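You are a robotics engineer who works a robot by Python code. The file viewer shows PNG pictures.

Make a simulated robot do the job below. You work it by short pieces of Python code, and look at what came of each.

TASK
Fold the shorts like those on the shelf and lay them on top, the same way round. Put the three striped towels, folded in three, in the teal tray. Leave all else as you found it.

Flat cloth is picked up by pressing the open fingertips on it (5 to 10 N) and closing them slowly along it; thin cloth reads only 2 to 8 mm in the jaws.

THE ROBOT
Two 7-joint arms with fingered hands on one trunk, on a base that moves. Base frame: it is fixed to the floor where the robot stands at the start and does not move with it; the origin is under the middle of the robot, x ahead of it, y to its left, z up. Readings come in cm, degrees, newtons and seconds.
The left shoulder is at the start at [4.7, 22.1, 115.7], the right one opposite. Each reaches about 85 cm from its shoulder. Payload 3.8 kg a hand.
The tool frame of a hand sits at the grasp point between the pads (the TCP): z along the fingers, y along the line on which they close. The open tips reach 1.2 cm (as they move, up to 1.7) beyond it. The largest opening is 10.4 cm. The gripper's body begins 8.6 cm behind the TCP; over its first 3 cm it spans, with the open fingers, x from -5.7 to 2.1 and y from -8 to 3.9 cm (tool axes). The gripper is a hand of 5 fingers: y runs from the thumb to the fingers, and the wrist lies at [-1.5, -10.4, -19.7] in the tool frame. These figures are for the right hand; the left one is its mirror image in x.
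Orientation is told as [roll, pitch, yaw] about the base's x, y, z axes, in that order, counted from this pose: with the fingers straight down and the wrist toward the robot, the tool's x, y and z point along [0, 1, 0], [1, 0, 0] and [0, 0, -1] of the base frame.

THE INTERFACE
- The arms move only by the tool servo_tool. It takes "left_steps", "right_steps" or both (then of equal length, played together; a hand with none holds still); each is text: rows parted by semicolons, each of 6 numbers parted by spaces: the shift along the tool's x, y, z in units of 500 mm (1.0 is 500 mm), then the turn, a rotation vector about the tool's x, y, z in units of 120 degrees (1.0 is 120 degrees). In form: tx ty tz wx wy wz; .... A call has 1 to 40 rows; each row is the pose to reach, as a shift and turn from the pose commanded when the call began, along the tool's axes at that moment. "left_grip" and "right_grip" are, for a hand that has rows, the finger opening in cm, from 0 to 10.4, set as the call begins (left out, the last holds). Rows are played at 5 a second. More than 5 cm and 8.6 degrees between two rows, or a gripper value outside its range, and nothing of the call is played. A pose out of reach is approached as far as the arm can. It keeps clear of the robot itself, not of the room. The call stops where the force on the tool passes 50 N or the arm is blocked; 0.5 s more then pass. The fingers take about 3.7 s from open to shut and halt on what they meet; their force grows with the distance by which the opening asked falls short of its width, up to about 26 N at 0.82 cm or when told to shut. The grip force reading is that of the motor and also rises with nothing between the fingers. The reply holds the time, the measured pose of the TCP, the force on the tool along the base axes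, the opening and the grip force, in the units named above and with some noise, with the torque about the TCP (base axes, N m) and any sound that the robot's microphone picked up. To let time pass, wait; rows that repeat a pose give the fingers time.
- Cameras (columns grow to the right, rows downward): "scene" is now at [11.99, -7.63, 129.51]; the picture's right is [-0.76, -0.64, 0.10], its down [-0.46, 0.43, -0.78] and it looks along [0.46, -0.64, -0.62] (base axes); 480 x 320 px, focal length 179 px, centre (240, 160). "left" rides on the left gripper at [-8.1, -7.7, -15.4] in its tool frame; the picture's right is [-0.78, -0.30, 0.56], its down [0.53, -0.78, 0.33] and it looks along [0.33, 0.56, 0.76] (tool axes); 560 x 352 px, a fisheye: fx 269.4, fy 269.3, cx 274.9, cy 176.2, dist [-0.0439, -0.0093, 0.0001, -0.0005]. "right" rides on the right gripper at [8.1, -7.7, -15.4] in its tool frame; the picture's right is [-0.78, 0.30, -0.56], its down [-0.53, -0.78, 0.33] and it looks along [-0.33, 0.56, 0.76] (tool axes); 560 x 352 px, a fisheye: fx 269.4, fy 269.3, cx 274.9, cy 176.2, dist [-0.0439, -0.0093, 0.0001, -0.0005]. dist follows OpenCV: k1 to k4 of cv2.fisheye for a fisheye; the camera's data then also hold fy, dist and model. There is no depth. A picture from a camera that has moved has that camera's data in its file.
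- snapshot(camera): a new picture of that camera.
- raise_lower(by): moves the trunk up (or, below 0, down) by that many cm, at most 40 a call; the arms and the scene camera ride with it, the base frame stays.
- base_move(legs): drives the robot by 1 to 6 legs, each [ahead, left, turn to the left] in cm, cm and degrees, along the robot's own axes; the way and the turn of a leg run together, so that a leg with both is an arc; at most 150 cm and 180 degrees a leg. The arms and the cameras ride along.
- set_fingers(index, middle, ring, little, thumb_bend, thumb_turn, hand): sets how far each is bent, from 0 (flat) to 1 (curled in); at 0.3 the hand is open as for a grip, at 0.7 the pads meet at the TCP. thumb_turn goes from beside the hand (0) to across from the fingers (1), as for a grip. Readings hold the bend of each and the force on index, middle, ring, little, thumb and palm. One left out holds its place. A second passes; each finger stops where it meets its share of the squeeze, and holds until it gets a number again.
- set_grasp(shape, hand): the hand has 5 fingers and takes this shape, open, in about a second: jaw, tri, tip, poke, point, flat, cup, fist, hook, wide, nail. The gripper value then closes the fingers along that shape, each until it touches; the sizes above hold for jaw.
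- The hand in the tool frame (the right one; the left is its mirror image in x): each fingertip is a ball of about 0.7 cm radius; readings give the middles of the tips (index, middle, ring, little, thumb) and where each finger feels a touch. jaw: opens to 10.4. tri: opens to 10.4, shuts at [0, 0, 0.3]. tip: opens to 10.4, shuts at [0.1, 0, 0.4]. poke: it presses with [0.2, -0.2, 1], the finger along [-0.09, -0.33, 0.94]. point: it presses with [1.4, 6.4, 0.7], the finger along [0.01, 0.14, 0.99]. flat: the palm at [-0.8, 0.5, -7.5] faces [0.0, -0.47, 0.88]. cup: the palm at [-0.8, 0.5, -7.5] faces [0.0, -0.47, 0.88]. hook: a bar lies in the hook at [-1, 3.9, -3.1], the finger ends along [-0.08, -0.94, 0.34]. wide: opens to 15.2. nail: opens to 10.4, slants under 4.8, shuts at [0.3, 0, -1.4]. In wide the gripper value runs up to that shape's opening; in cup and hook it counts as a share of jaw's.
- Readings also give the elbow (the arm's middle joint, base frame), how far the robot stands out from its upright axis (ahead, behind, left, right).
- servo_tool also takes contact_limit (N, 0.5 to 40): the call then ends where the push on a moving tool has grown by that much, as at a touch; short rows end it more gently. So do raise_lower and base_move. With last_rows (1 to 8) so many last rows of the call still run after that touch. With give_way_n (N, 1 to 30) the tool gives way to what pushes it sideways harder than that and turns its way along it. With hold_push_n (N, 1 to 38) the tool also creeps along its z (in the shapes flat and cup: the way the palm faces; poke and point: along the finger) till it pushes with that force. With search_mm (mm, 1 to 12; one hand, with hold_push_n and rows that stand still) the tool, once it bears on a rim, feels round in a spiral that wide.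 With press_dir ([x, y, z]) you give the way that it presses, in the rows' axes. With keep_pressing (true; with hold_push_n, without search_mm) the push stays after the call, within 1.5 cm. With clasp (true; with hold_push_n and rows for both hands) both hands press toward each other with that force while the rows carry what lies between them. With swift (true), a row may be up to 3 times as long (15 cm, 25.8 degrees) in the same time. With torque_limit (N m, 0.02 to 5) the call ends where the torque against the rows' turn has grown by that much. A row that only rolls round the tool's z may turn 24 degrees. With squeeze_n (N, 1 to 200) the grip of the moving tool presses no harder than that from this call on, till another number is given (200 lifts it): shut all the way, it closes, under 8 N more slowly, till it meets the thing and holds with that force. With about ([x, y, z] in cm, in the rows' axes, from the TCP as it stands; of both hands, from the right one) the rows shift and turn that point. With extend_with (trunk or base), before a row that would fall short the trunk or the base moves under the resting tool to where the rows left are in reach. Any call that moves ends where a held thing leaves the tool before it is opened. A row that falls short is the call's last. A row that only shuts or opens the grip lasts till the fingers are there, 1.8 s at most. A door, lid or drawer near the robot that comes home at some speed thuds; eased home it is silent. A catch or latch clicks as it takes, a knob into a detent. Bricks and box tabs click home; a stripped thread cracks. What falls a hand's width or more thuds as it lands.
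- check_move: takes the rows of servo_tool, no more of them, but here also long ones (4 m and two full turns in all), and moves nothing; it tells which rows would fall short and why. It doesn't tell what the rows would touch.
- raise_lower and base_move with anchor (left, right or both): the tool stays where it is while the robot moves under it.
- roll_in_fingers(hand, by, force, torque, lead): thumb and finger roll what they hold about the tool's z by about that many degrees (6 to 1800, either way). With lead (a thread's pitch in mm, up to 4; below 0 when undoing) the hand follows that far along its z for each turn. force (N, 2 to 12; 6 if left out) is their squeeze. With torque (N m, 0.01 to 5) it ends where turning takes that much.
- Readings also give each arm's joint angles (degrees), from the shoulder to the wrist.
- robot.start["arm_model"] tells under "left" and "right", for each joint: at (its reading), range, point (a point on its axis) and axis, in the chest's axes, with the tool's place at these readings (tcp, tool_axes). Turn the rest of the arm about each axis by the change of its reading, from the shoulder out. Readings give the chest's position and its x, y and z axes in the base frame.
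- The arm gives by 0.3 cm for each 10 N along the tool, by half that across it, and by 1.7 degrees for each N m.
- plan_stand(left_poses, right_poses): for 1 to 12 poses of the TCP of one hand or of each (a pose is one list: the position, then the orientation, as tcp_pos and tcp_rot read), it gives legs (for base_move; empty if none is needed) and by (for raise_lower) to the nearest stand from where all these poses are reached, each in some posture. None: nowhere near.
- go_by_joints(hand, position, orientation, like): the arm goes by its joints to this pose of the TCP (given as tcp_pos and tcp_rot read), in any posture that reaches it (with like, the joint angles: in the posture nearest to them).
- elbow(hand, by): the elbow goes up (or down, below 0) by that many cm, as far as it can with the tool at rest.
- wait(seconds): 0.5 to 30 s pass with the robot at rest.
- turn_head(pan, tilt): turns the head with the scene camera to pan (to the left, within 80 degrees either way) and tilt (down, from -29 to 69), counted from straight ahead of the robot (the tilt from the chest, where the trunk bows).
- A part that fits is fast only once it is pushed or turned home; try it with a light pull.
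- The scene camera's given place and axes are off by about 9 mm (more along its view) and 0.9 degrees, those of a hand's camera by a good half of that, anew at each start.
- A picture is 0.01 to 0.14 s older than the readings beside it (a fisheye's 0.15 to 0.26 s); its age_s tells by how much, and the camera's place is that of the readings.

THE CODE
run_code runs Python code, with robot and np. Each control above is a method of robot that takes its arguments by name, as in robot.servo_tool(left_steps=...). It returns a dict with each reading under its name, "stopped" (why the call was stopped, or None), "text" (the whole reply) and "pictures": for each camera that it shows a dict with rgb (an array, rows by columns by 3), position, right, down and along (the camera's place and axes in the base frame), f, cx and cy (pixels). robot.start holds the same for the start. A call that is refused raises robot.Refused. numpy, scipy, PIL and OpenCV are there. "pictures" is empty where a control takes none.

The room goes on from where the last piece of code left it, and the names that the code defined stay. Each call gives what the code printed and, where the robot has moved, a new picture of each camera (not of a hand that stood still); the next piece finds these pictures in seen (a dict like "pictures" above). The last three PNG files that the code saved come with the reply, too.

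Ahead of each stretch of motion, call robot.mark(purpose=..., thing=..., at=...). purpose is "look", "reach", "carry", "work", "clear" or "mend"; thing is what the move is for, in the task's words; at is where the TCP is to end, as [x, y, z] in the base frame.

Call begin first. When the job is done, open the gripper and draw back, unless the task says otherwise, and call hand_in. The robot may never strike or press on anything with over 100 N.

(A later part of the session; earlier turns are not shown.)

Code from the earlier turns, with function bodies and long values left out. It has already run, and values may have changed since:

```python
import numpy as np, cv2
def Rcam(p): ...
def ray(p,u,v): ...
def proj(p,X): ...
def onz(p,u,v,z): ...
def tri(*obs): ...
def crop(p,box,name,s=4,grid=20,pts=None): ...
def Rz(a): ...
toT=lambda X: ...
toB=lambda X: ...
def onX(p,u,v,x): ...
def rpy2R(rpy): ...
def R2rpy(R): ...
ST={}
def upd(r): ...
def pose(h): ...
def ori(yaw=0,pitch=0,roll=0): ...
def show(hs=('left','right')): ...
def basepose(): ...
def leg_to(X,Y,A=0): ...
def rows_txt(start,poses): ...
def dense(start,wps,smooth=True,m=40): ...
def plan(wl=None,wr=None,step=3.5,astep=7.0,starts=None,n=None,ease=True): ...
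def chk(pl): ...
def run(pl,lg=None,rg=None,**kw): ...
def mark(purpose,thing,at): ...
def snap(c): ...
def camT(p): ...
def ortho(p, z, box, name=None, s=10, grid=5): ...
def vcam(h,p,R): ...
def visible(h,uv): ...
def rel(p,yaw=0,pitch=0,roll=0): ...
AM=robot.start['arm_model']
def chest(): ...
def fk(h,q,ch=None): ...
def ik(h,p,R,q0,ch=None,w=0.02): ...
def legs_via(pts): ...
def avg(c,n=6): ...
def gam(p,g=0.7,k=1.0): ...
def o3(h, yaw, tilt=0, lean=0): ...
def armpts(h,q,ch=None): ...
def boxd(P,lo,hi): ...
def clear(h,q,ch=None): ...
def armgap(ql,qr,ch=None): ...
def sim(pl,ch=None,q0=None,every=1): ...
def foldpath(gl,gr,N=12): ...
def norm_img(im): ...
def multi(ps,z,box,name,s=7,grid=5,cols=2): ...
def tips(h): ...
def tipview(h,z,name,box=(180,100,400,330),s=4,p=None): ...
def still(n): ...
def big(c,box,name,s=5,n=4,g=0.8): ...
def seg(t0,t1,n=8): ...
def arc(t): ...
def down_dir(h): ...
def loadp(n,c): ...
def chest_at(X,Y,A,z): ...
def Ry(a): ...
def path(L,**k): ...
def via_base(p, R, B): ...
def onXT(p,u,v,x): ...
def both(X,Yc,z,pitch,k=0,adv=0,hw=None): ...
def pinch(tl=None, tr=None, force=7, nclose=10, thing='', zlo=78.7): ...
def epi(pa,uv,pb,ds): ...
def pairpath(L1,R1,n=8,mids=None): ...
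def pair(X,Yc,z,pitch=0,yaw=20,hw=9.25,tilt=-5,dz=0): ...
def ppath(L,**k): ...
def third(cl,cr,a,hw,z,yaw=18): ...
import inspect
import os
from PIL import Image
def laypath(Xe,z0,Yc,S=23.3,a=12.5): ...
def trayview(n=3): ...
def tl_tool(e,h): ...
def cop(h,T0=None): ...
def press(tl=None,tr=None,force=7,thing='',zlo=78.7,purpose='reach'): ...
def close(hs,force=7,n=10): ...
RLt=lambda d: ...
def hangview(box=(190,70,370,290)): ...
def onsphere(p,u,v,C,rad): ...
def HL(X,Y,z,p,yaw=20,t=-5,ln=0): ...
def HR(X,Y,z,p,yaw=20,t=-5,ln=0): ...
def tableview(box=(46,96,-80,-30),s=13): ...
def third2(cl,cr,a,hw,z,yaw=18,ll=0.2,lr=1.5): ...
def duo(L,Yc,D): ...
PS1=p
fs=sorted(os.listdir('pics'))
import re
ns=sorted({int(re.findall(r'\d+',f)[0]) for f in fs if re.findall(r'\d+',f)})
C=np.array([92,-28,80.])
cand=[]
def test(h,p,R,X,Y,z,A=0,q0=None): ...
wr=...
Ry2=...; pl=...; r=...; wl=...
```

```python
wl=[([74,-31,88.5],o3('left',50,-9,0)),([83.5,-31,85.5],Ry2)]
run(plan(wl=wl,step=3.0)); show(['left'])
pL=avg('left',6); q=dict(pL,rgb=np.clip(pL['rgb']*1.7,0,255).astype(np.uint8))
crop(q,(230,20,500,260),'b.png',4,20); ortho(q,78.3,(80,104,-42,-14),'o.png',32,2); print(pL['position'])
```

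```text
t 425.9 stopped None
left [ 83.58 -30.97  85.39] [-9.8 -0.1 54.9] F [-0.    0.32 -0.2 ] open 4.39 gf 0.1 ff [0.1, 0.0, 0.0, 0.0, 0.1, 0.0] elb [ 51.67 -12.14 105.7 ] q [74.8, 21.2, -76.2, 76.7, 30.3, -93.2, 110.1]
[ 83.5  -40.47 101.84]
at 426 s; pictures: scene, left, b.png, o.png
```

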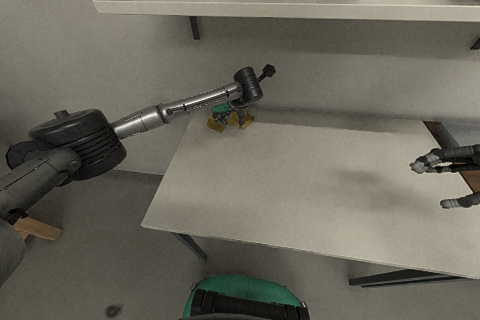

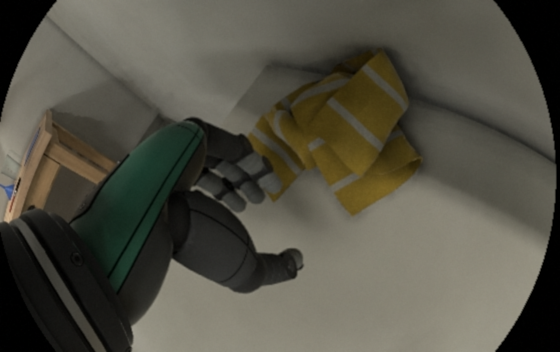

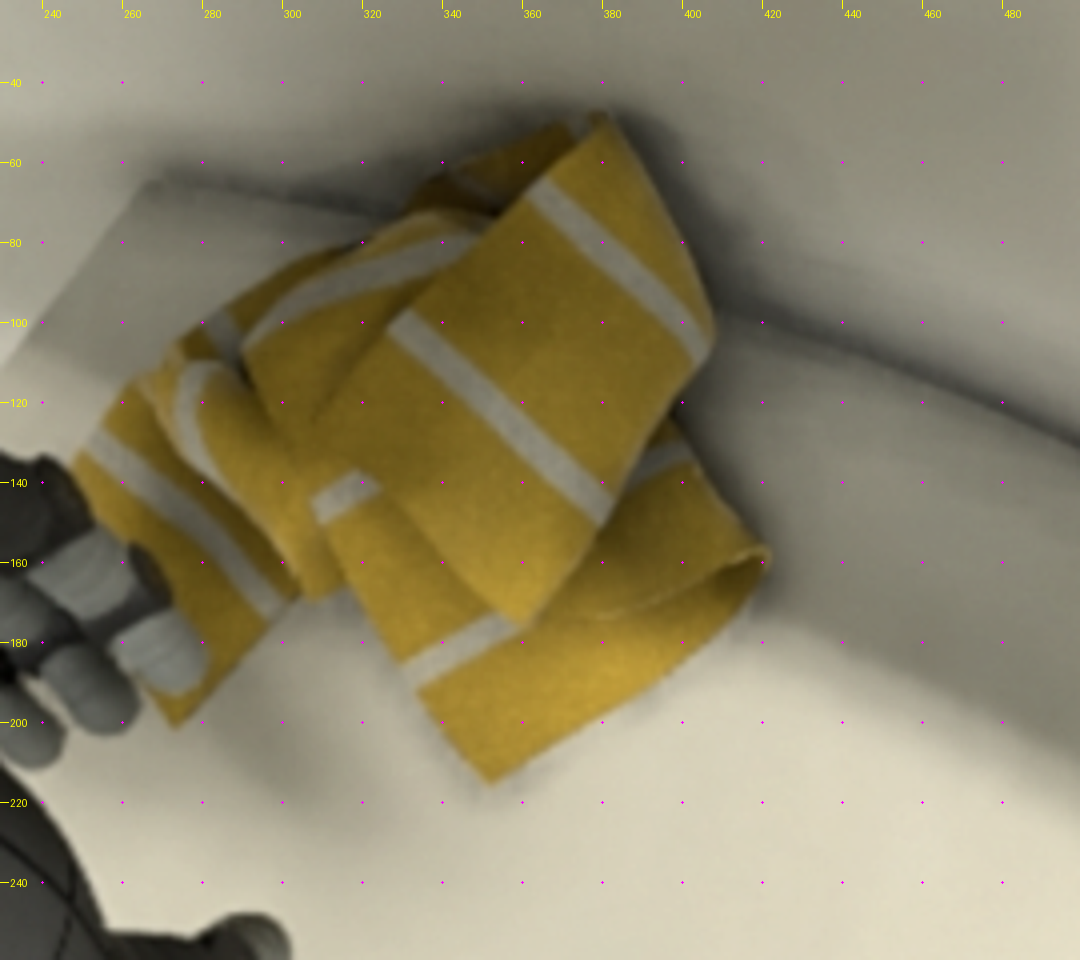

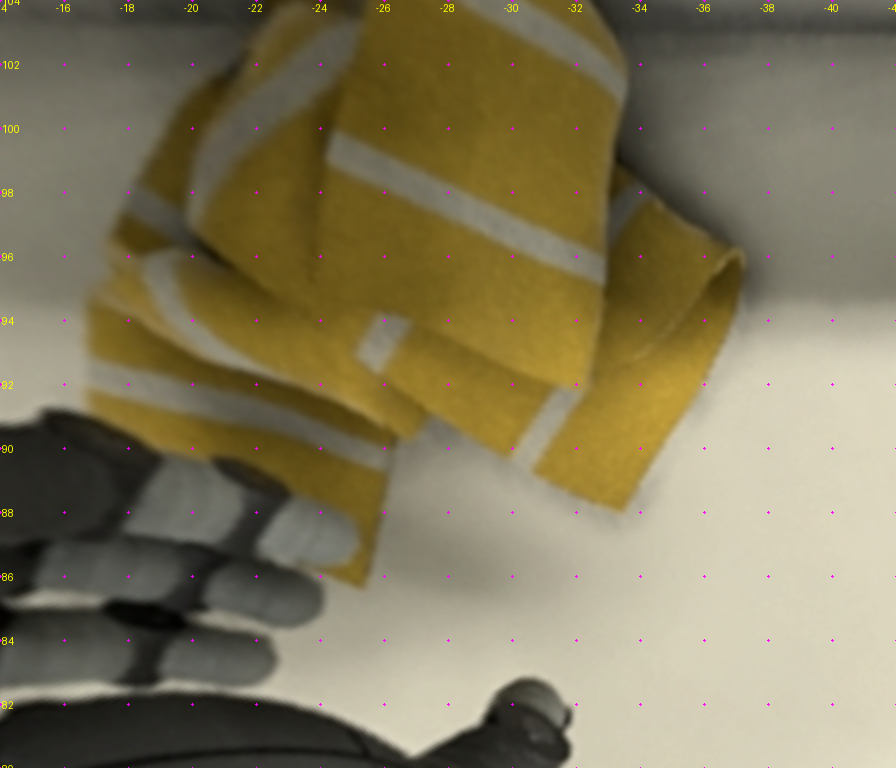

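```python
ns=sorted({int(re.findall(r'\d+',f)[0]) for f in os.listdir('pics')})
for n in ns[::-1][:20]:
    try: p=loadp(n,'left')
    except Exception: continue
    if abs(p['position'][0]-83.5)>5: pP=p; print(n,p['position']); break
crop(dict(pP,rgb=np.clip(pP['rgb']*1.9,0,255).astype(np.uint8)),(295,0,425,95),'a.png',8,10)
for nm,a,b in (('c1',(273.5,201.5),(223.5,165.5)),('c2',(352.5,215.5),(242,162.7)),('c3',(360,176),(241,154.8)),('c2 s1',(332,189),(236.5,160)),('c1 s1',(298,172),(226,158.5)),('c3 s1',(381,147),(243.5,150)),('c1 s1 l',(253,130),(215,151)),('c2fold',(421,158),(251,152))):
    X,e=tri((pL,*a),(PS1,*b)); print(nm,X,e,np.round(proj(pP,X),1))
```

```text
1047 [ 60.17 -40.03 107.2 ]
c1 [ 85.64 -25.    77.39] [0.21, 0.21] [336.8  87.3]
c2 [ 88.07 -33.53  77.88] [0.18, 0.18] [391.5  73.3]
c3 [ 91.3  -32.76  79.8 ] [0.02, 0.02] [385.4  49.9]
c2 s1 [ 89.38 -30.58  78.14] [0.33, 0.33] [373.2  66. ]
c1 s1 [ 89.78 -25.61  77.76] [0.03, 0.03] [344.2  66.7]
c3 s1 [ 94.63 -33.48  80.04] [0.12, 0.12] [390.3  35.6]
c1 s1 l [ 91.03 -20.08  81.18] [0.16, 0.16] [307.1  49.6]
c2fold [ 96.61 -37.09  77.19] [0.15, 0.15] [414.   41.4]
at 426 s; pictures: a.png
```

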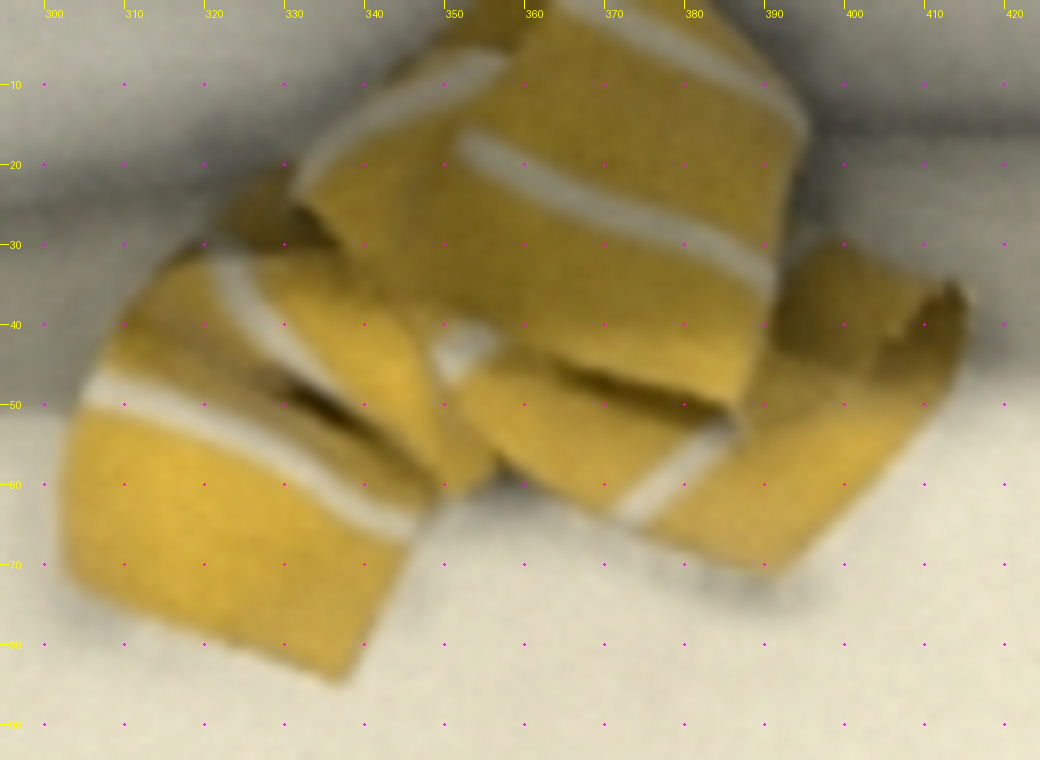

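```python
Ry2=o3('left',75,3,-0.8); Gy=np.array([90.5,-31.05,79.0])
pl=plan(wl=[(Gy+[-1.5,0,4.5],Ry2),(Gy,Ry2)],step=1.5); r=chk(pl); q=sim(pl,every=3)
for X in (20.4,23,25.5): print(X,test('left',Gy,Ry2,X,-42.1,116.3,q0=ST['left_joint angles']))
print(AM['left']['range'])
```

```text
left hand would fall short: row 4, 5, 6, 7, 8 (row 4: the arm is stretched; short by 0.8 cm and 3.0 degrees; the last pose is in reach with the trunk moved by -20.0 cm; with extend_with the robot looks for a place from which the rows are in reach)
left fingertips at the last pose, as now bent (base frame): [[77.6, -56.7, 78.5], [76.2, -55.8, 78.6], [74.8, -54.8, 79.1], [73.8, -53.8, 80.4], [73.8, -61.3, 78.8]]
0  | l [ 84 -31  85] e0.0 q[ 76  18 -76  71  31 -94 110] el[ 52 -14 106] c[ 6.8 11.8 15.4] gap 32.2
3  | l [ 89 -31  84] e1.1 q[ 84 -13 -76  11  35 -85 101] el[ 53 -29 110] c[ 6.8 10.8  7.4] gap 30.0
6  | l [ 90 -31  80] e3.1 q[ 81 -12 -79  11  36 -79 104] el[ 52 -29 108] c[9.  7.1 7.8] gap 30.2
7  | l [ 90 -31  79] e3.4 q[ 80 -12 -80  11  37 -77 104] el[ 52 -29 108] c[9.3 6.5 7.9] gap 30.2
20.4 (np.float64(3.5), array([ 81., -12., -83.,  11.,  40., -77., 105.]), array([9.3, 6.5, 8. ]))
23 (np.float64(1.9), array([ 80., -13., -83.,  11.,  41., -81., 105.]), array([8.5, 6.3, 5.9]))
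25.5 (np.float64(0.5), array([ 81., -13., -87.,  11.,  44., -85., 105.]), array([7.8, 6.2, 4. ]))
[[-66.0, 170.0], [-23.0, 147.0], [-147.0, 147.0], [2.0, 144.0], [-164.0, 164.0], [-115.0, 115.0], [-172.0, 172.0]]
at 426 s; pictures: scene
```

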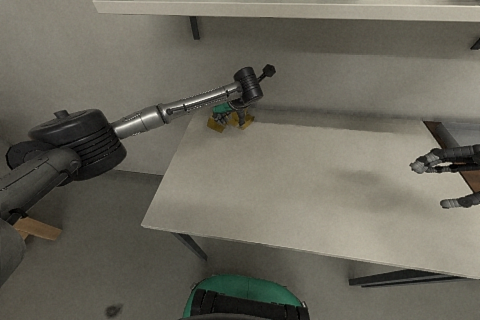

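```python
Rd=o3('left',15,0,-5); T=np.array([[-0.63,3.0,0.34],[1.04,3.01,0.41]]).mean(0)
Gd=np.array([90.05,-32.95,78.75])-Rd@T; print(Gd)
wl=[(Gd+[-1.2,0,4.5],o3('left',30,-4,-3)),(Gd+[-0.2,0,2.2],Rd)]
pl=plan(wl=wl+[(Gd,Rd)],step=1.5); r=chk(pl); q=sim(pl,every=3)
if 'short' not in r['text']:
    mark('reach','yellow striped towel',Gd); run(plan(wl=wl,step=1.3)); show(['left'])
    pL=avg('left',4); tipview('left',78.4,'t.png',(220,120,380,290),6,pL)
```

```text
[ 87.24 -33.91  79.39]
every row is in reach
left fingertips at the last pose, as now bent (base frame): [[74.3, -61.3, 78.8], [74.4, -59.6, 78.8], [74.5, -57.9, 79.1], [75.0, -56.4, 80.3], [68.5, -60.3, 79.4]]
0  | l [ 84 -31  85] e0.0 q[ 75  21 -77  76  31 -91 107] el[ 52 -12 106] c[ 6.9 11.9 15.8] gap 32.2
3  | l [ 86 -34  84] e0.0 q[ 77  19 -78  69  36 -80  87] el[ 52 -13 106] c[ 7.2 11.  13.2] gap 32.2
6  | l [ 87 -34  81] e0.0 q[ 77  16 -79  60  42 -69  65] el[ 53 -15 106] c[ 9.1  8.6 11.2] gap 32.2
8  | l [ 87 -34  79] e0.0 q[ 75  15 -80  57  41 -66  65] el[ 52 -15 106] c[11.2  6.5 11. ] gap 32.2
t 427.8 stopped None
left [ 87.01 -33.87  81.61] [-0.2  4.9 15. ] F [ 0.03  0.54 -0.3 ] open 4.39 gf 0.0 ff [0.1, 0.0, 0.1, 0.1, 0.0, 0.0] elb [ 52.54 -14.36 106.31] q [77.1, 16.8, -79.4, 60.7, 42.0, -68.7, 65.2]
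at 428 s; pictures: scene, left, t.png
```

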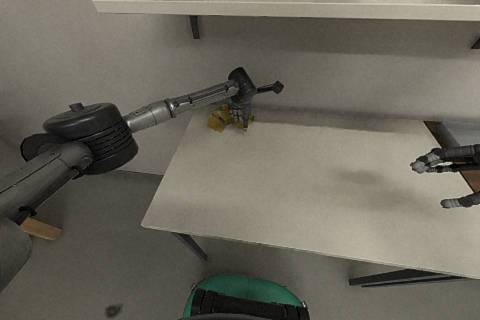

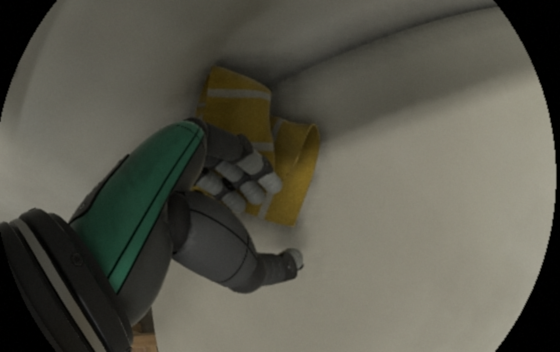

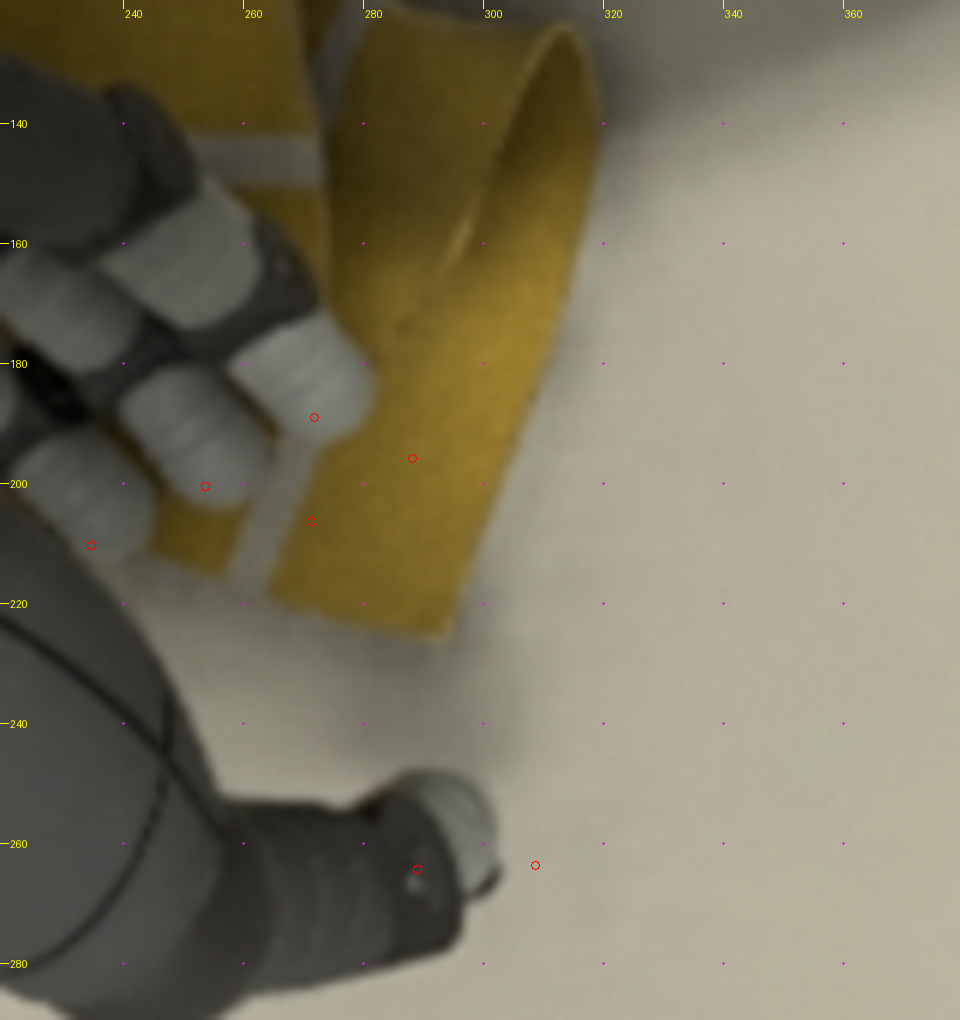

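```python
p0=pose('left')[0]; Gd=np.array([86.6,-34.0,78.9]); mark('reach','yellow striped towel',Gd)
run(plan(wl=[([86.6,-34,80.6],Rd),(Gd,Rd)],step=0.5,ease=False),contact_limit=2.5); show(['left'])
p1=pose('left')[0]; E=np.array([71.5,-38.5,p1[2]]); mark('work','yellow striped towel',E)
pl=plan(wl=[(p1+[-0.01,0,0],Rd),(E,Rd)],step=1.0)
run(pl,hold_push_n=4,press_dir=[float(v) for v in Rd.T@np.array([0,0,-1.])]); show(['left'])
pL=avg('left',4); q=dict(pL,rgb=np.clip(pL['rgb']*1.7,0,255).astype(np.uint8))
crop(q,(160,0,440,290),'b.png',3,20); big('right',(130,40,290,160),'br.png',6); big('scene',(180,90,290,170),'a.png',9)
```

```text
t 429.7 stopped stopped in row 6 (left hand): the force on the tool changed by as much as was asked; the commanded pose now lies on the row's line, as far along as the tool got
left [ 86.67 -33.97  79.31] [-0.3  4.7 15.1] F [0.09 0.66 0.6 ] open 4.35 gf 0.1 ff [0.1, 0.0, 0.0, 0.1, 0.1, 0.0] elb [ 52.24 -14.7  105.31] q [75.0, 16.1, -79.8, 59.4, 40.1, -66.6, 66.3]
t 433.5 stopped None
left [ 71.61 -38.6   79.32] [ 0.2  4.7 15.1] F [0.91 0.74 4.  ] open 4.4 gf 0.0 ff [0.0, 0.0, 0.0, 0.0, 0.1, 0.1] elb [ 49.19  -9.6  102.31] q [67.0, 26.5, -81.6, 98.1, 30.2, -86.1, 86.9]
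at 434 s; pictures: scene, left, b.png, br.png, a.png
```

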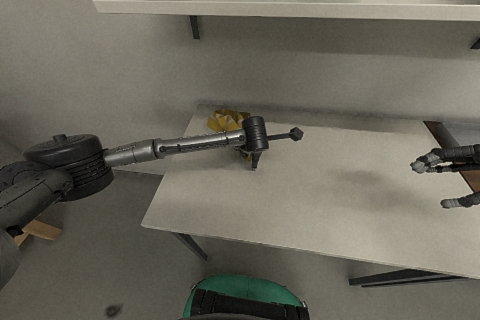

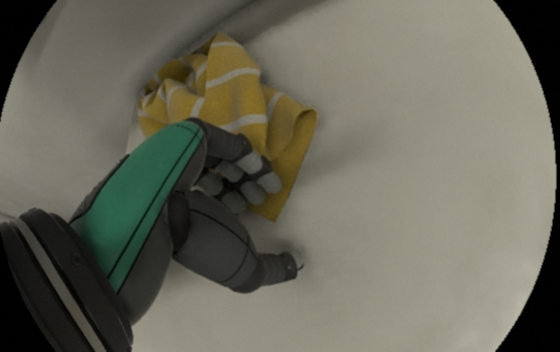

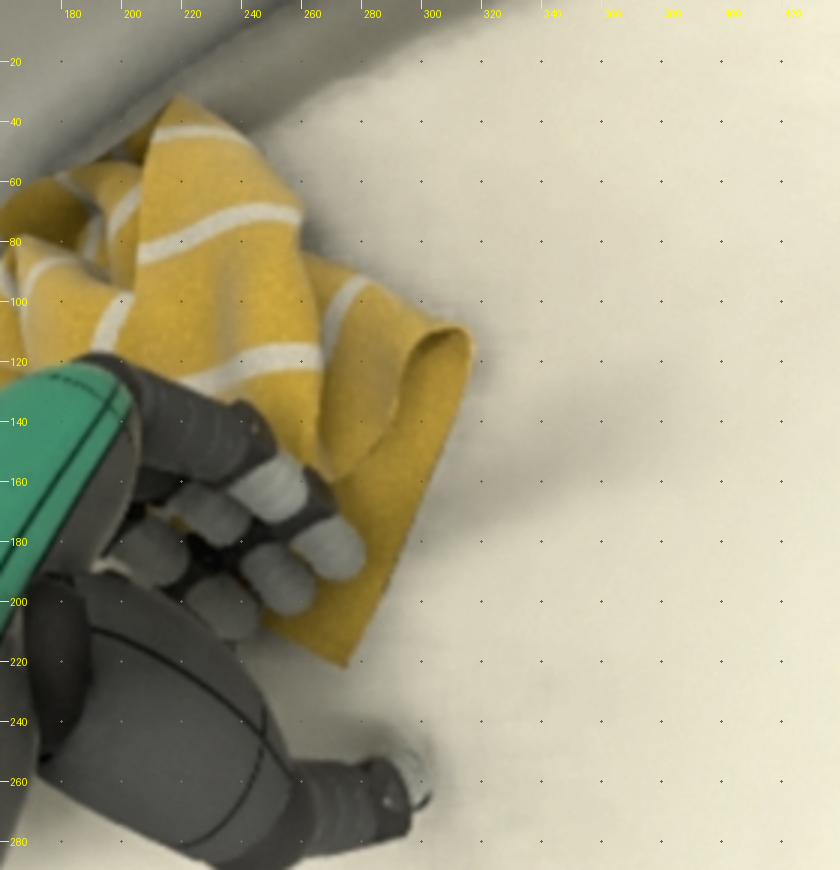

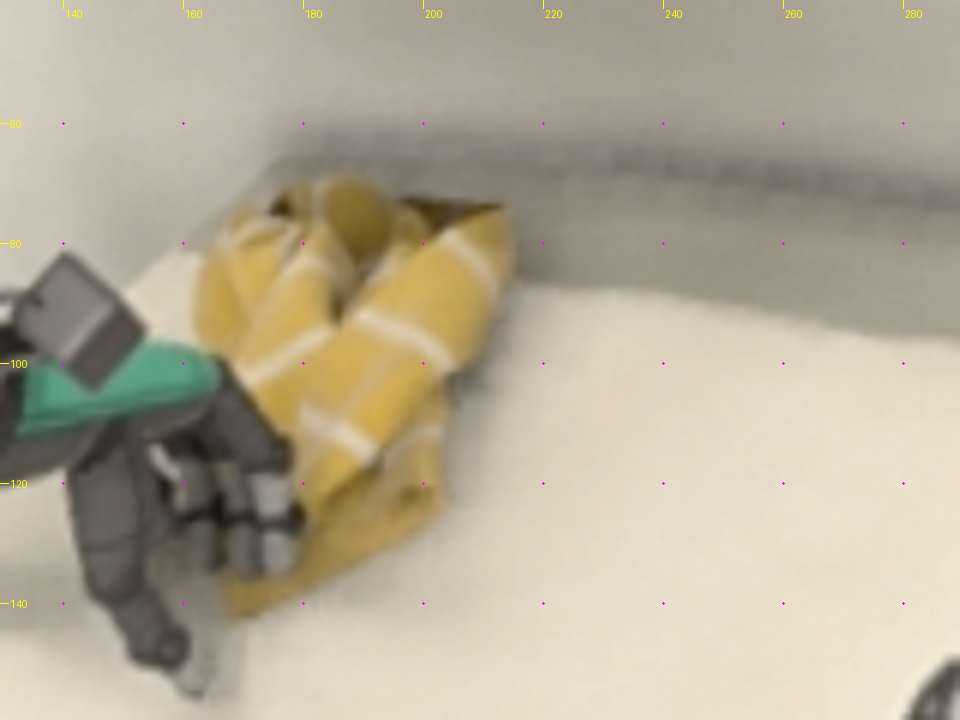

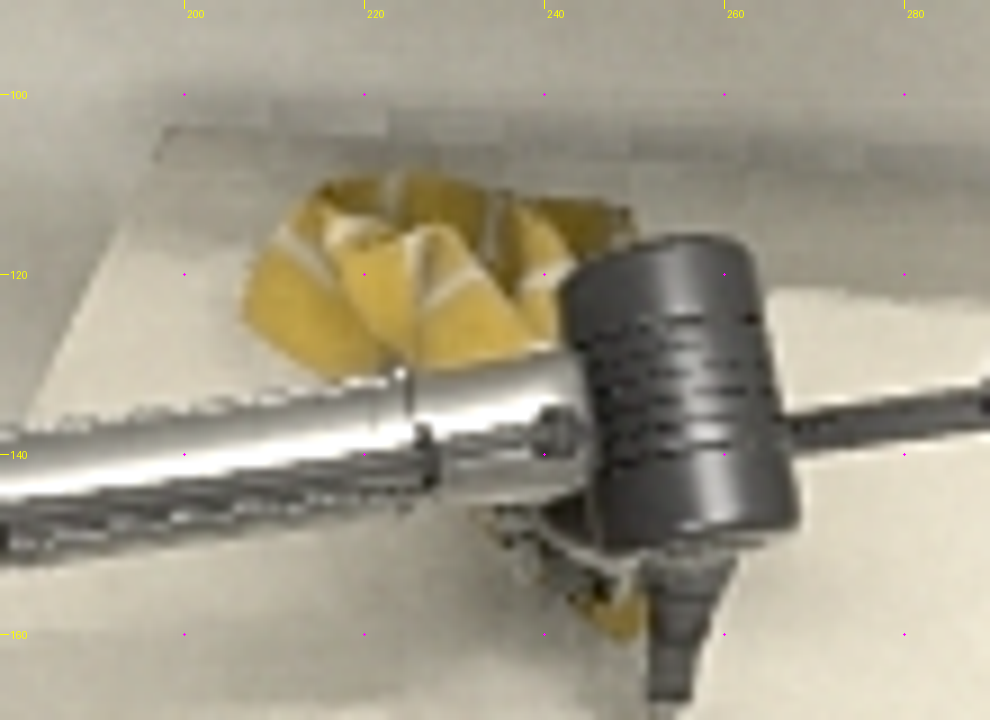

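```python
c2=onz(pL,275,222,78.2); se=onz(pL,310,140,78.2); print(c2,se,onz(pL,248,208,78.2))
u=(se-c2)[:2]; u/=np.linalg.norm(u); w=np.array([-u[1],u[0]]); yw=np.degrees(np.arctan2(w[1],w[0])); print(u,w,yw)
Gy=np.append(c2[:2]+w*3.7+u*1.9,83.0); Ry2=o3('left',yw+3,0,-0.8)
p1=pose('left')[0]; wl=[(p1+[-0.3,0,2.5],Rd),(Gy+[-1,0,0.3],Ry2)]
pl=plan(wl=wl,step=1.5,astep=7); r=chk(pl)
if 'short' not in r['text']:
    mark('reach','yellow striped towel',Gy); run(pl,lg=4.2); show(['left'])
    pL=avg('left',4); tipview('left',78.3,'t.png',(220,80,440,300),5,pL); ortho(dict(pL,rgb=np.clip(pL['rgb']*1.6,0,255).astype(np.uint8)),78.3,(68,92,-46,-22),'o.png',32,2)
```

```text
[ 72.12 -38.12  78.2 ] [ 77.56 -42.15  78.2 ] [ 73.86 -35.75  78.2 ]
[ 0.8 -0.6] [0.6 0.8] 53.46608242223462
every row is in reach
left fingertips at the last pose, as now bent (base frame): [[61.6, -57.3, 82.5], [60.5, -56.0, 82.5], [59.5, -54.6, 82.9], [58.9, -53.2, 84.1], [56.5, -60.4, 82.7]]
t 435.7 stopped None
left [ 74.68 -36.28  82.99] [ 0.4  1.2 56.3] F [-0.07  0.51 -0.4 ] open 4.15 gf 0.2 ff [0.0, 0.0, 0.0, 0.1, 0.0, 0.1] elb [ 51.08 -15.63 102.49] q [68.5, 14.3, -74.4, 82.5, 28.8, -110.1, 113.0]
at 436 s; pictures: scene, left, t.png, o.png
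```

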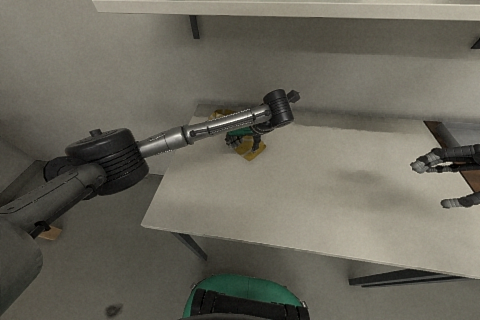

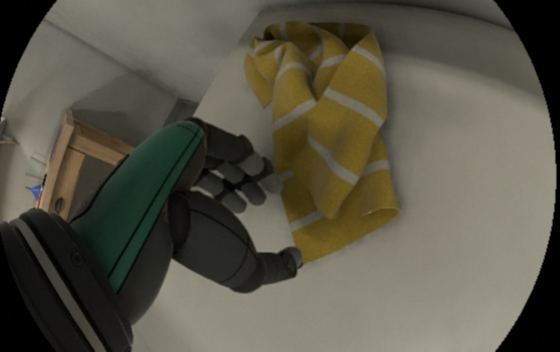

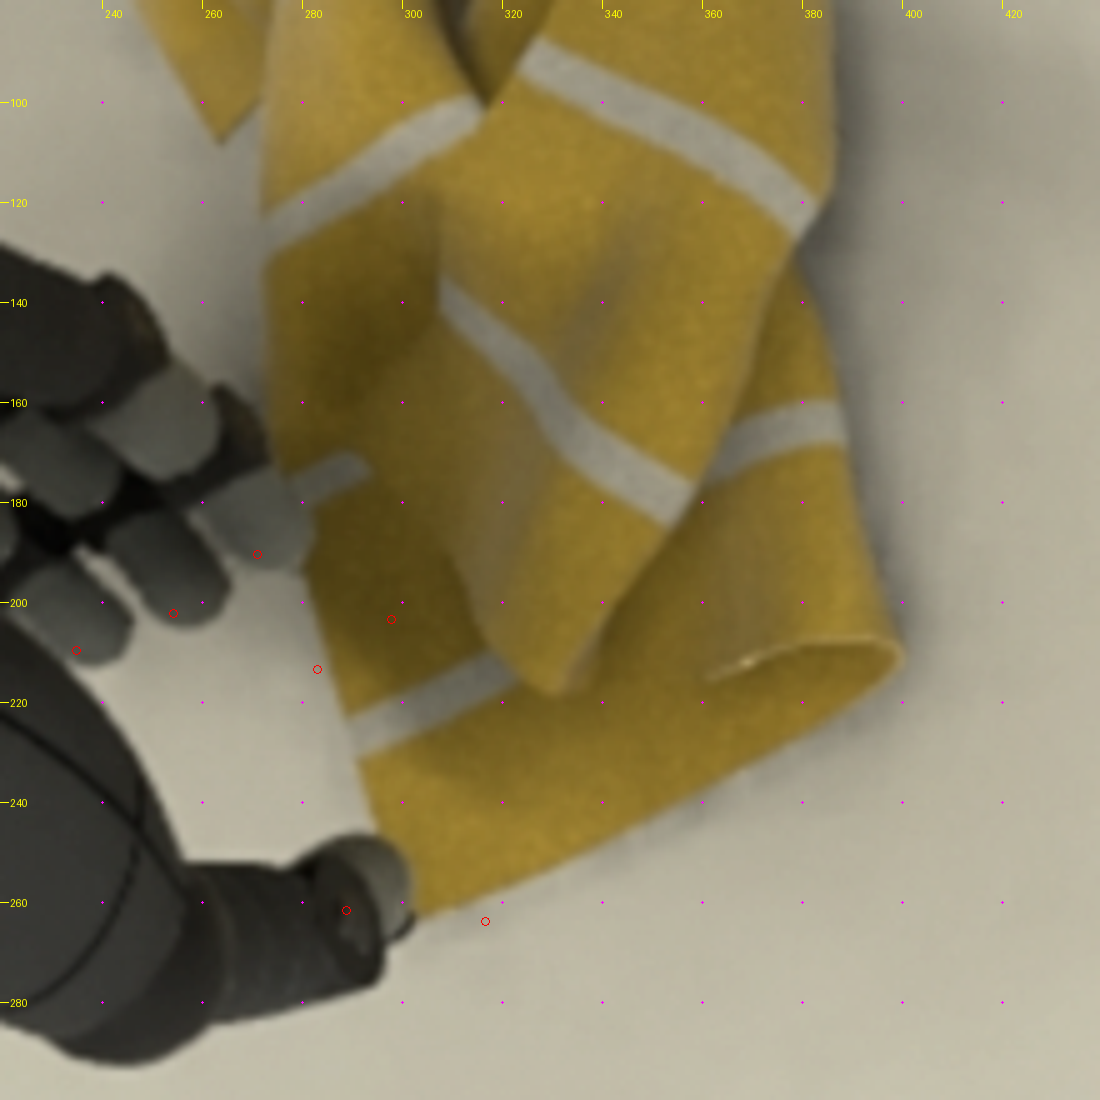

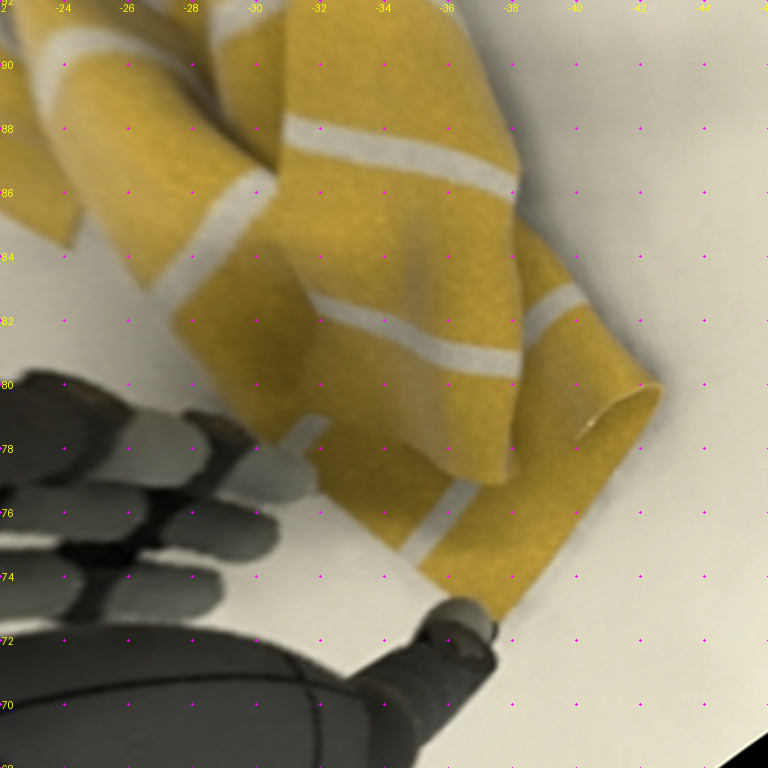

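```python
Ry2=o3('left',59,3,-1.2); Gy=np.array([75.6,-35.6,79.0])
pl=plan(wl=[(Gy+[-0.2,0,2.5],Ry2),(Gy,Ry2)],step=1.0); r=chk(pl)
if 'short' not in r['text']:
    mark('reach','yellow striped towel',Gy); run(plan(wl=[(Gy+[-0.2,0,2.6],Ry2)],step=0.8),lg=3.7)
    T0=press(tl=(Gy[:2],Ry2),thing='yellow striped towel')
    pL=avg('left',4); tipview('left',78.3,'t.png',(220,120,380,290),6,pL)
```

```text
every row is in reach
left fingertips at the last pose, as now bent (base frame): [[62.5, -56.9, 78.5], [61.4, -55.6, 78.6], [60.4, -54.3, 79.1], [59.6, -53.1, 80.3], [57.8, -60.1, 78.7]]
t 439.6 stopped None
left [ 75.64 -35.52  79.13] [ 2.6  0.6 59.2] F [0.09 0.98 6.3 ] open 3.83 gf 0.1 ff [0.0, 0.1, 0.0, 0.0, 0.1, 0.1] elb [ 51.01 -17.24 101.89] q [67.5, 11.1, -76.7, 72.9, 28.4, -106.2, 113.5]
left cop [ 3.9 -1.4 -6.3] raw [ 2.6 -1.6 -6.3]
at 440 s; pictures: scene, left, t.png
```

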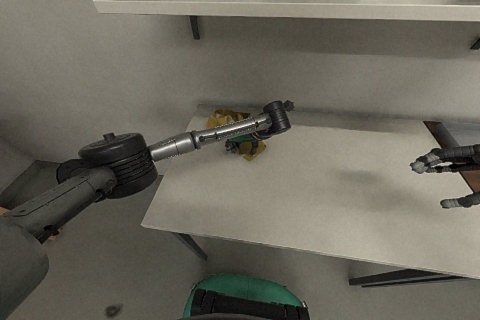

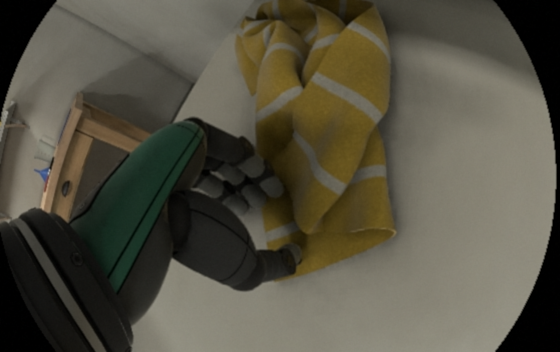

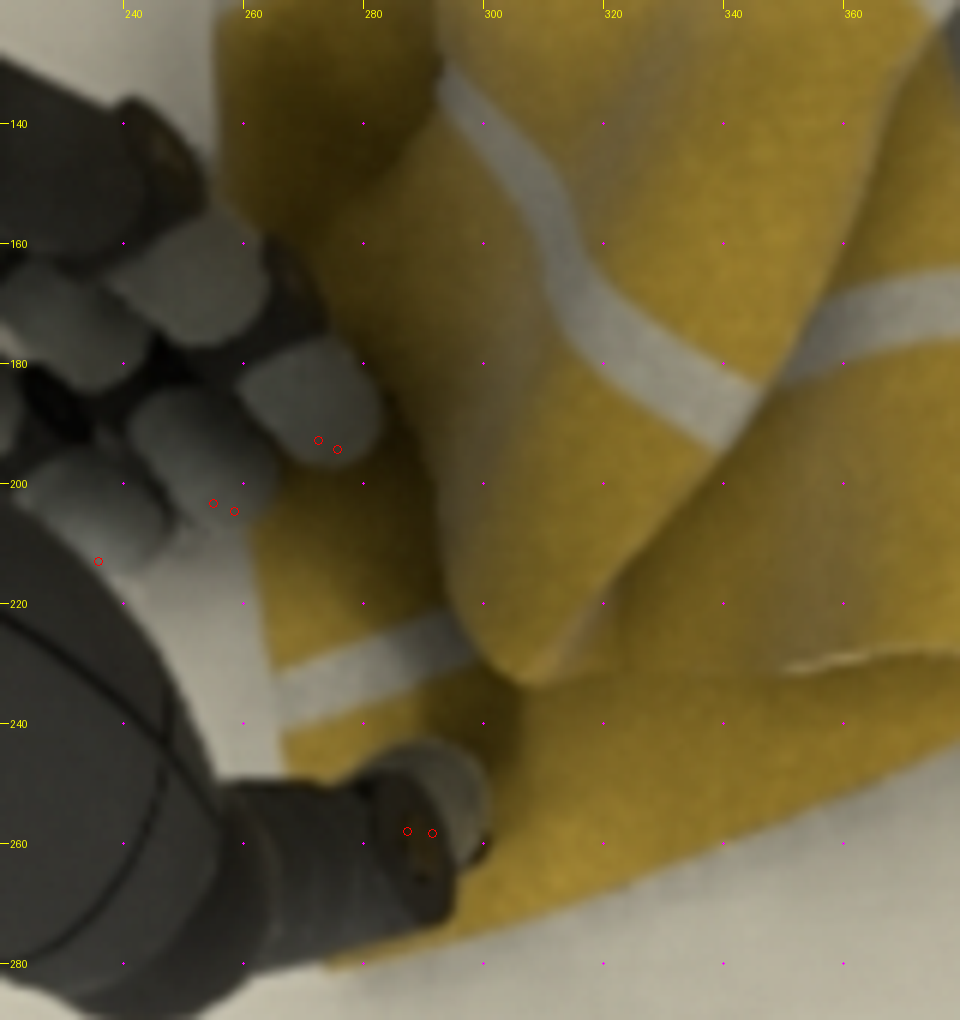

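```python
w=-1.3/120
upd(robot.servo_tool(left_steps=f'0 0 0 {w/2} 0 0; 0 0 0 {w} 0 0; 0 0 0 {w} 0 0',hold_push_n=7.5)); c=cop('left'); print(c,cop('left',T0['left']))
if -2.4<c[0]<1.8:
    mark('work','yellow striped towel',pose('left')[0]); close(['left'],7.5,10); print(ST['left_fingertips'])
    if ST['left_grip_force']>15:
        p0,R_=pose('left')
        wl=[(p0+[-1.2,0,2.5],R_),(p0+[-6,-0.5,6.5],R_)]; mark('carry','yellow striped towel',wl[-1][0])
        run(plan(wl=wl,step=1.3)); show(['left'])
pL=avg('left',3); Image.fromarray(np.clip(pL['rgb']*1.4,0,255).astype(np.uint8)).resize((1120,704),Image.LANCZOS).save('left_n.png')
big('right',(90,40,270,170),'b.png',6)
```

```text
(np.float64(1.8458434613298487), np.float64(-1.2931029516803967), np.float64(-5.377875917921469)) (np.float64(3.2636182907673206), np.float64(-1.0456723771553709), np.float64(-5.377875917921469))
at 441 s; pictures: scene, left_n.png, b.png
```

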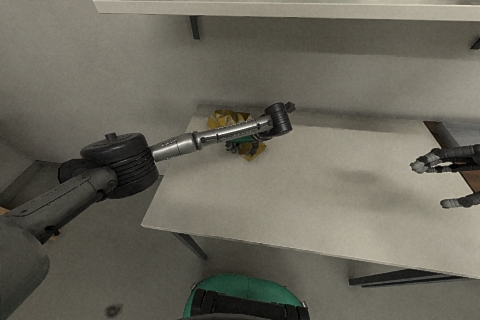

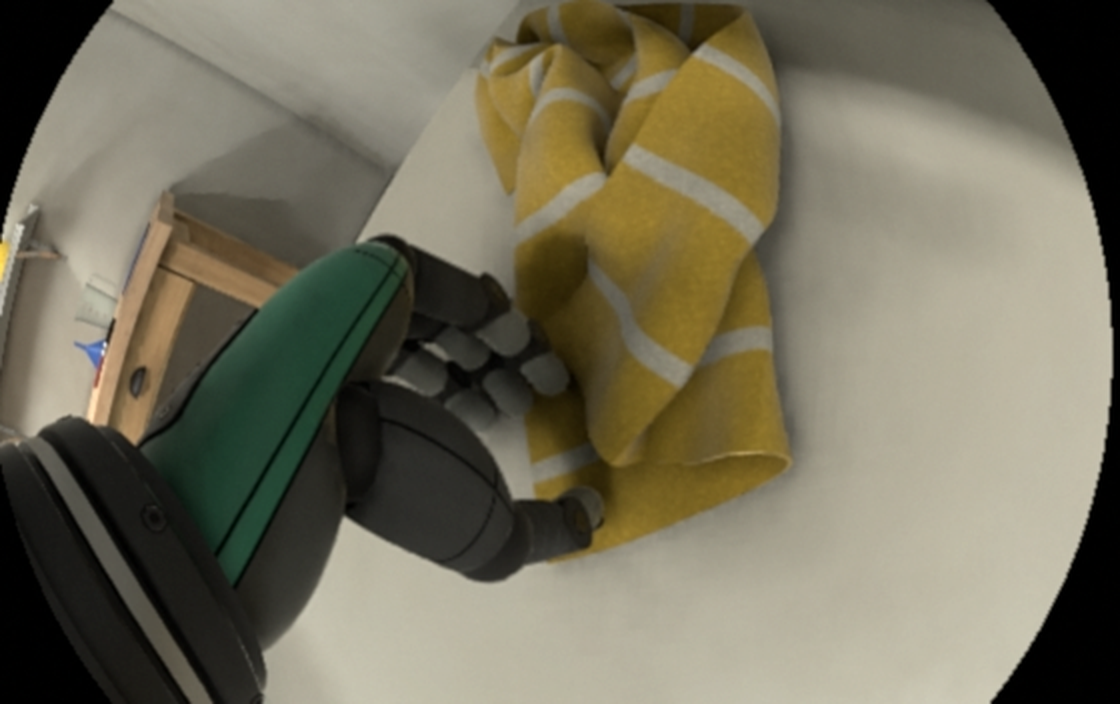

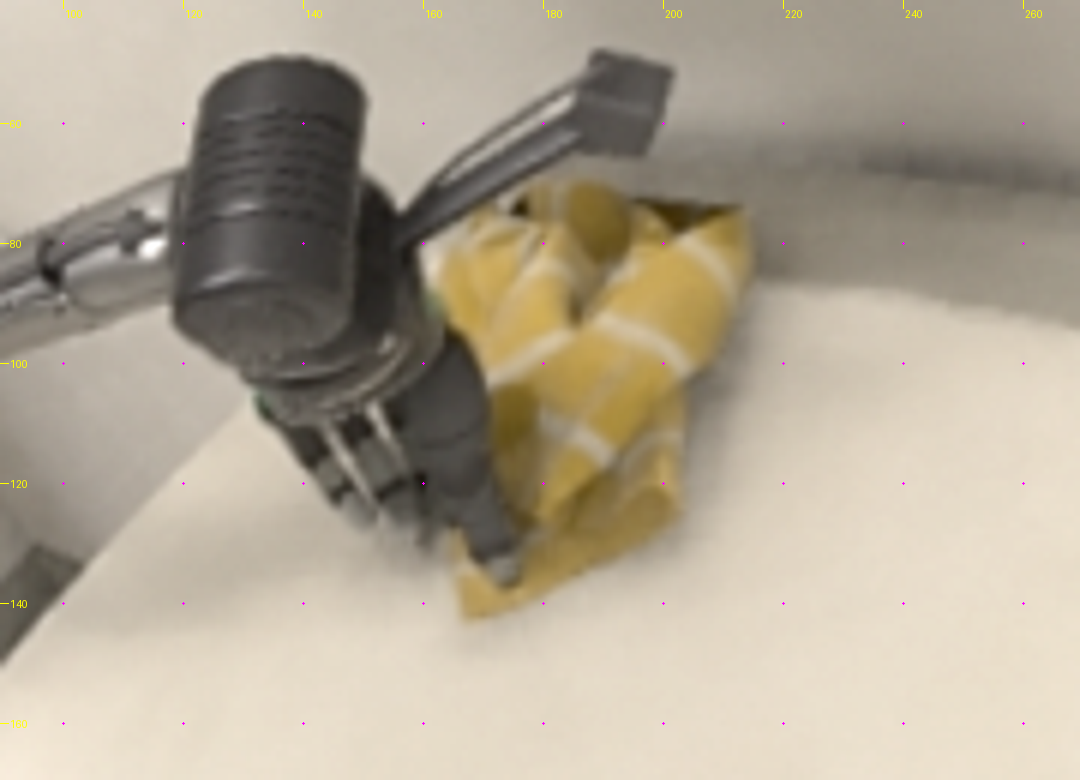

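```python
w=-1.3/120
upd(robot.servo_tool(left_steps=f'0 0 0 {w/2} 0 0; 0 0 0 {w} 0 0; 0 0 0 {w} 0 0',hold_push_n=8)); c=cop('left'); print(c,cop('left',T0['left']))
if -2.8<c[0]<1.0:
    mark('work','yellow striped towel',pose('left')[0]); close(['left'],8,10); print(ST['left_fingertips'])
    if ST['left_grip_force']>15:
        p0,R_=pose('left')
        wl=[(p0+[-1.2,0,2.5],R_),(p0+[-6,-0.5,6.5],R_)]; mark('carry','yellow striped towel',wl[-1][0])
        run(plan(wl=wl,step=1.3)); show(['left'])
pL=avg('left',3); Image.fromarray(np.clip(pL['rgb']*1.4,0,255).astype(np.uint8)).resize((1120,704),Image.LANCZOS).save('left_n.png')
big('right',(90,40,270,170),'b.png',6)
```

```text
(np.float64(-3.2943783455846316), np.float64(-0.29427206162299063), np.float64(-8.11453813020911)) (np.float64(-2.354754057680705), np.float64(-0.13028849204164722), np.float64(-8.11453813020911))
at 441 s; pictures: scene, left_n.png, b.png
```

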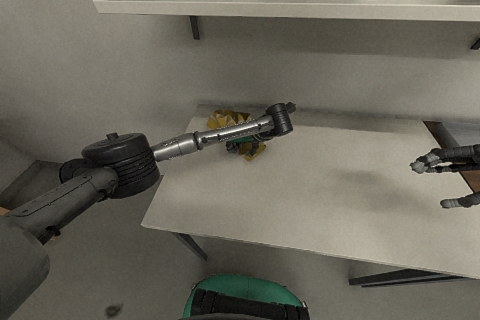

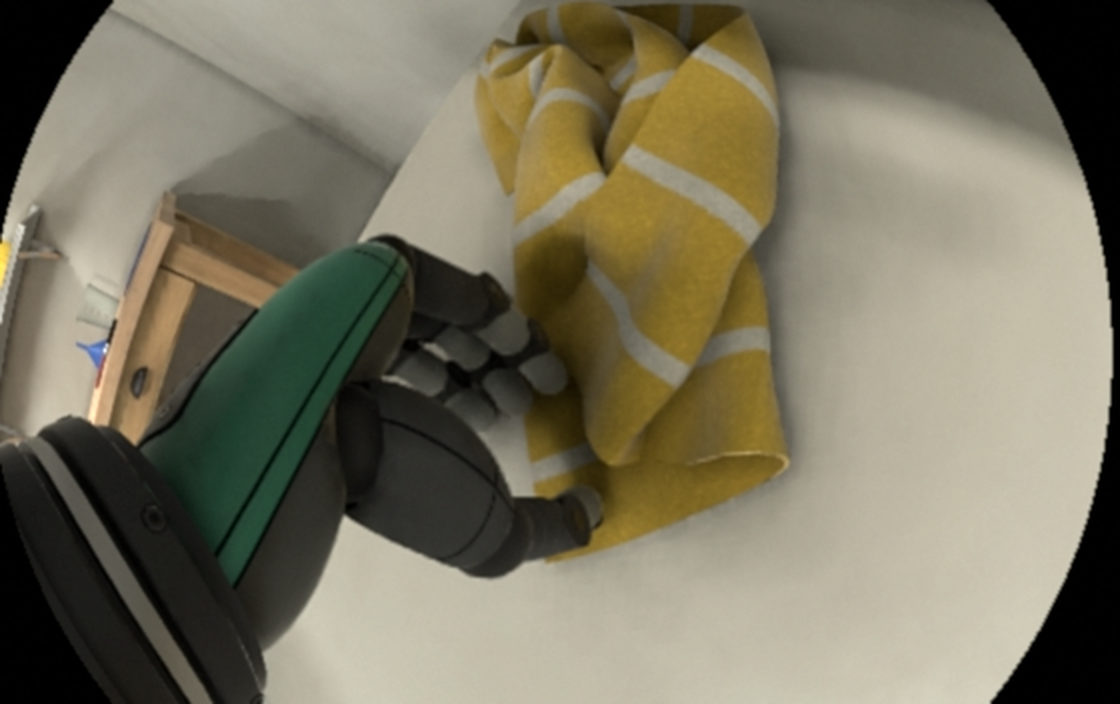

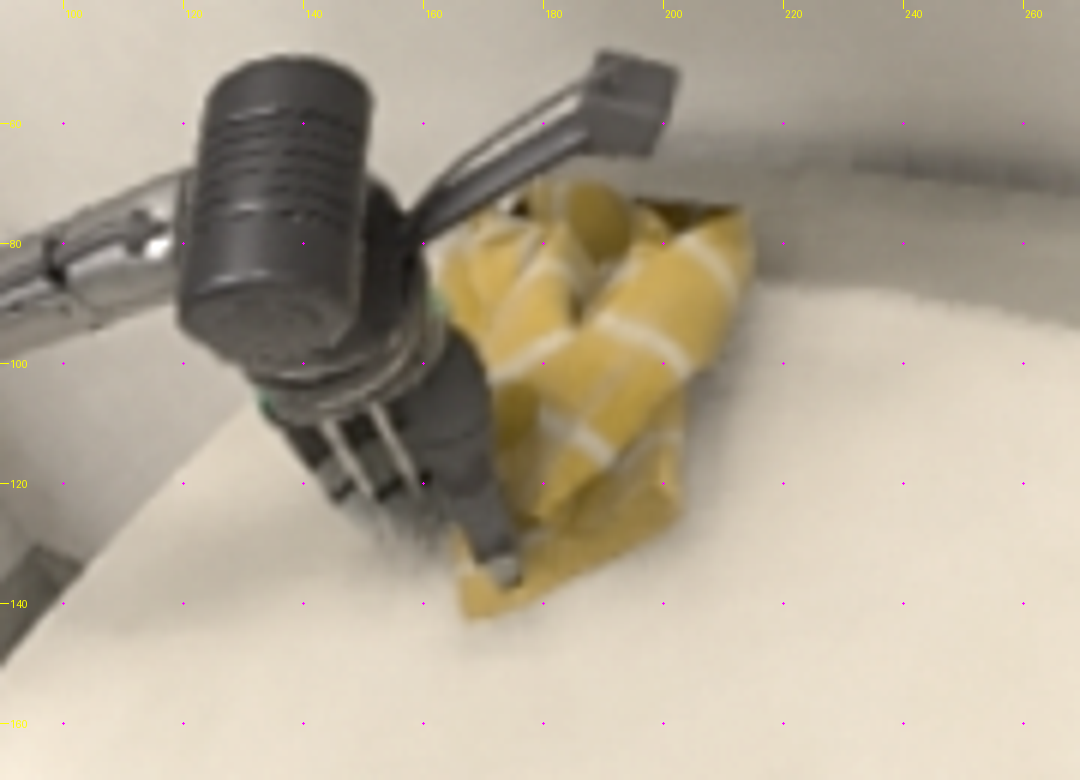

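```python
w=0.65/120
mark('work','yellow striped towel',pose('left')[0])
upd(robot.servo_tool(left_steps='; '.join([f'0 0 0 {w} 0 0']*11),left_grip=0,hold_push_n=9)); show(['left']); print(ST['left_fingertips'])
if ST['left_grip_force']>15:
    p0,R_=pose('left')
    wl=[(p0+[-1.2,0,2.5],R_),(p0+[-6,-0.5,6.5],R_)]; mark('carry','yellow striped towel',wl[-1][0])
    run(plan(wl=wl,step=1.3)); show(['left'])
pL=avg('left',3); Image.fromarray(np.clip(pL['rgb']*1.4,0,255).astype(np.uint8)).resize((1120,704),Image.LANCZOS).save('left_n.png')
big('right',(90,40,270,170),'b.png',6)
```

```text
t 443.8 stopped None
left [ 75.65 -35.61  79.09] [ 2.7 -0.9 59. ] F [-0.8   0.78  7.9 ] open 0.0 gf 25.7 ff [0.1, 0.0, 0.0, 0.0, 0.1, 0.0] elb [ 50.98 -17.56 101.78] q [67.5, 10.4, -77.3, 72.4, 27.2, -106.7, 113.6]
[[-0.66, 0.31, 0.37], [0.94, -0.27, 0.21], [2.82, -0.04, 0.0], [4.24, 0.13, -1.24], [0.12, -0.6, 0.32]]
t 445.9 stopped None
left [ 69.61 -36.04  85.1 ] [ 2.8 -0.9 59. ] F [ 0.5   0.38 -0.7 ] open 0.0 gf 25.7 ff [0.1, 0.1, 0.0, 0.1, 0.1, 0.0] elb [ 52.64 -14.04 107.11] q [79.5, 17.7, -88.0, 92.9, 45.8, -115.0, 128.1]
at 446 s; pictures: scene, left, left_n.png, b.png
```

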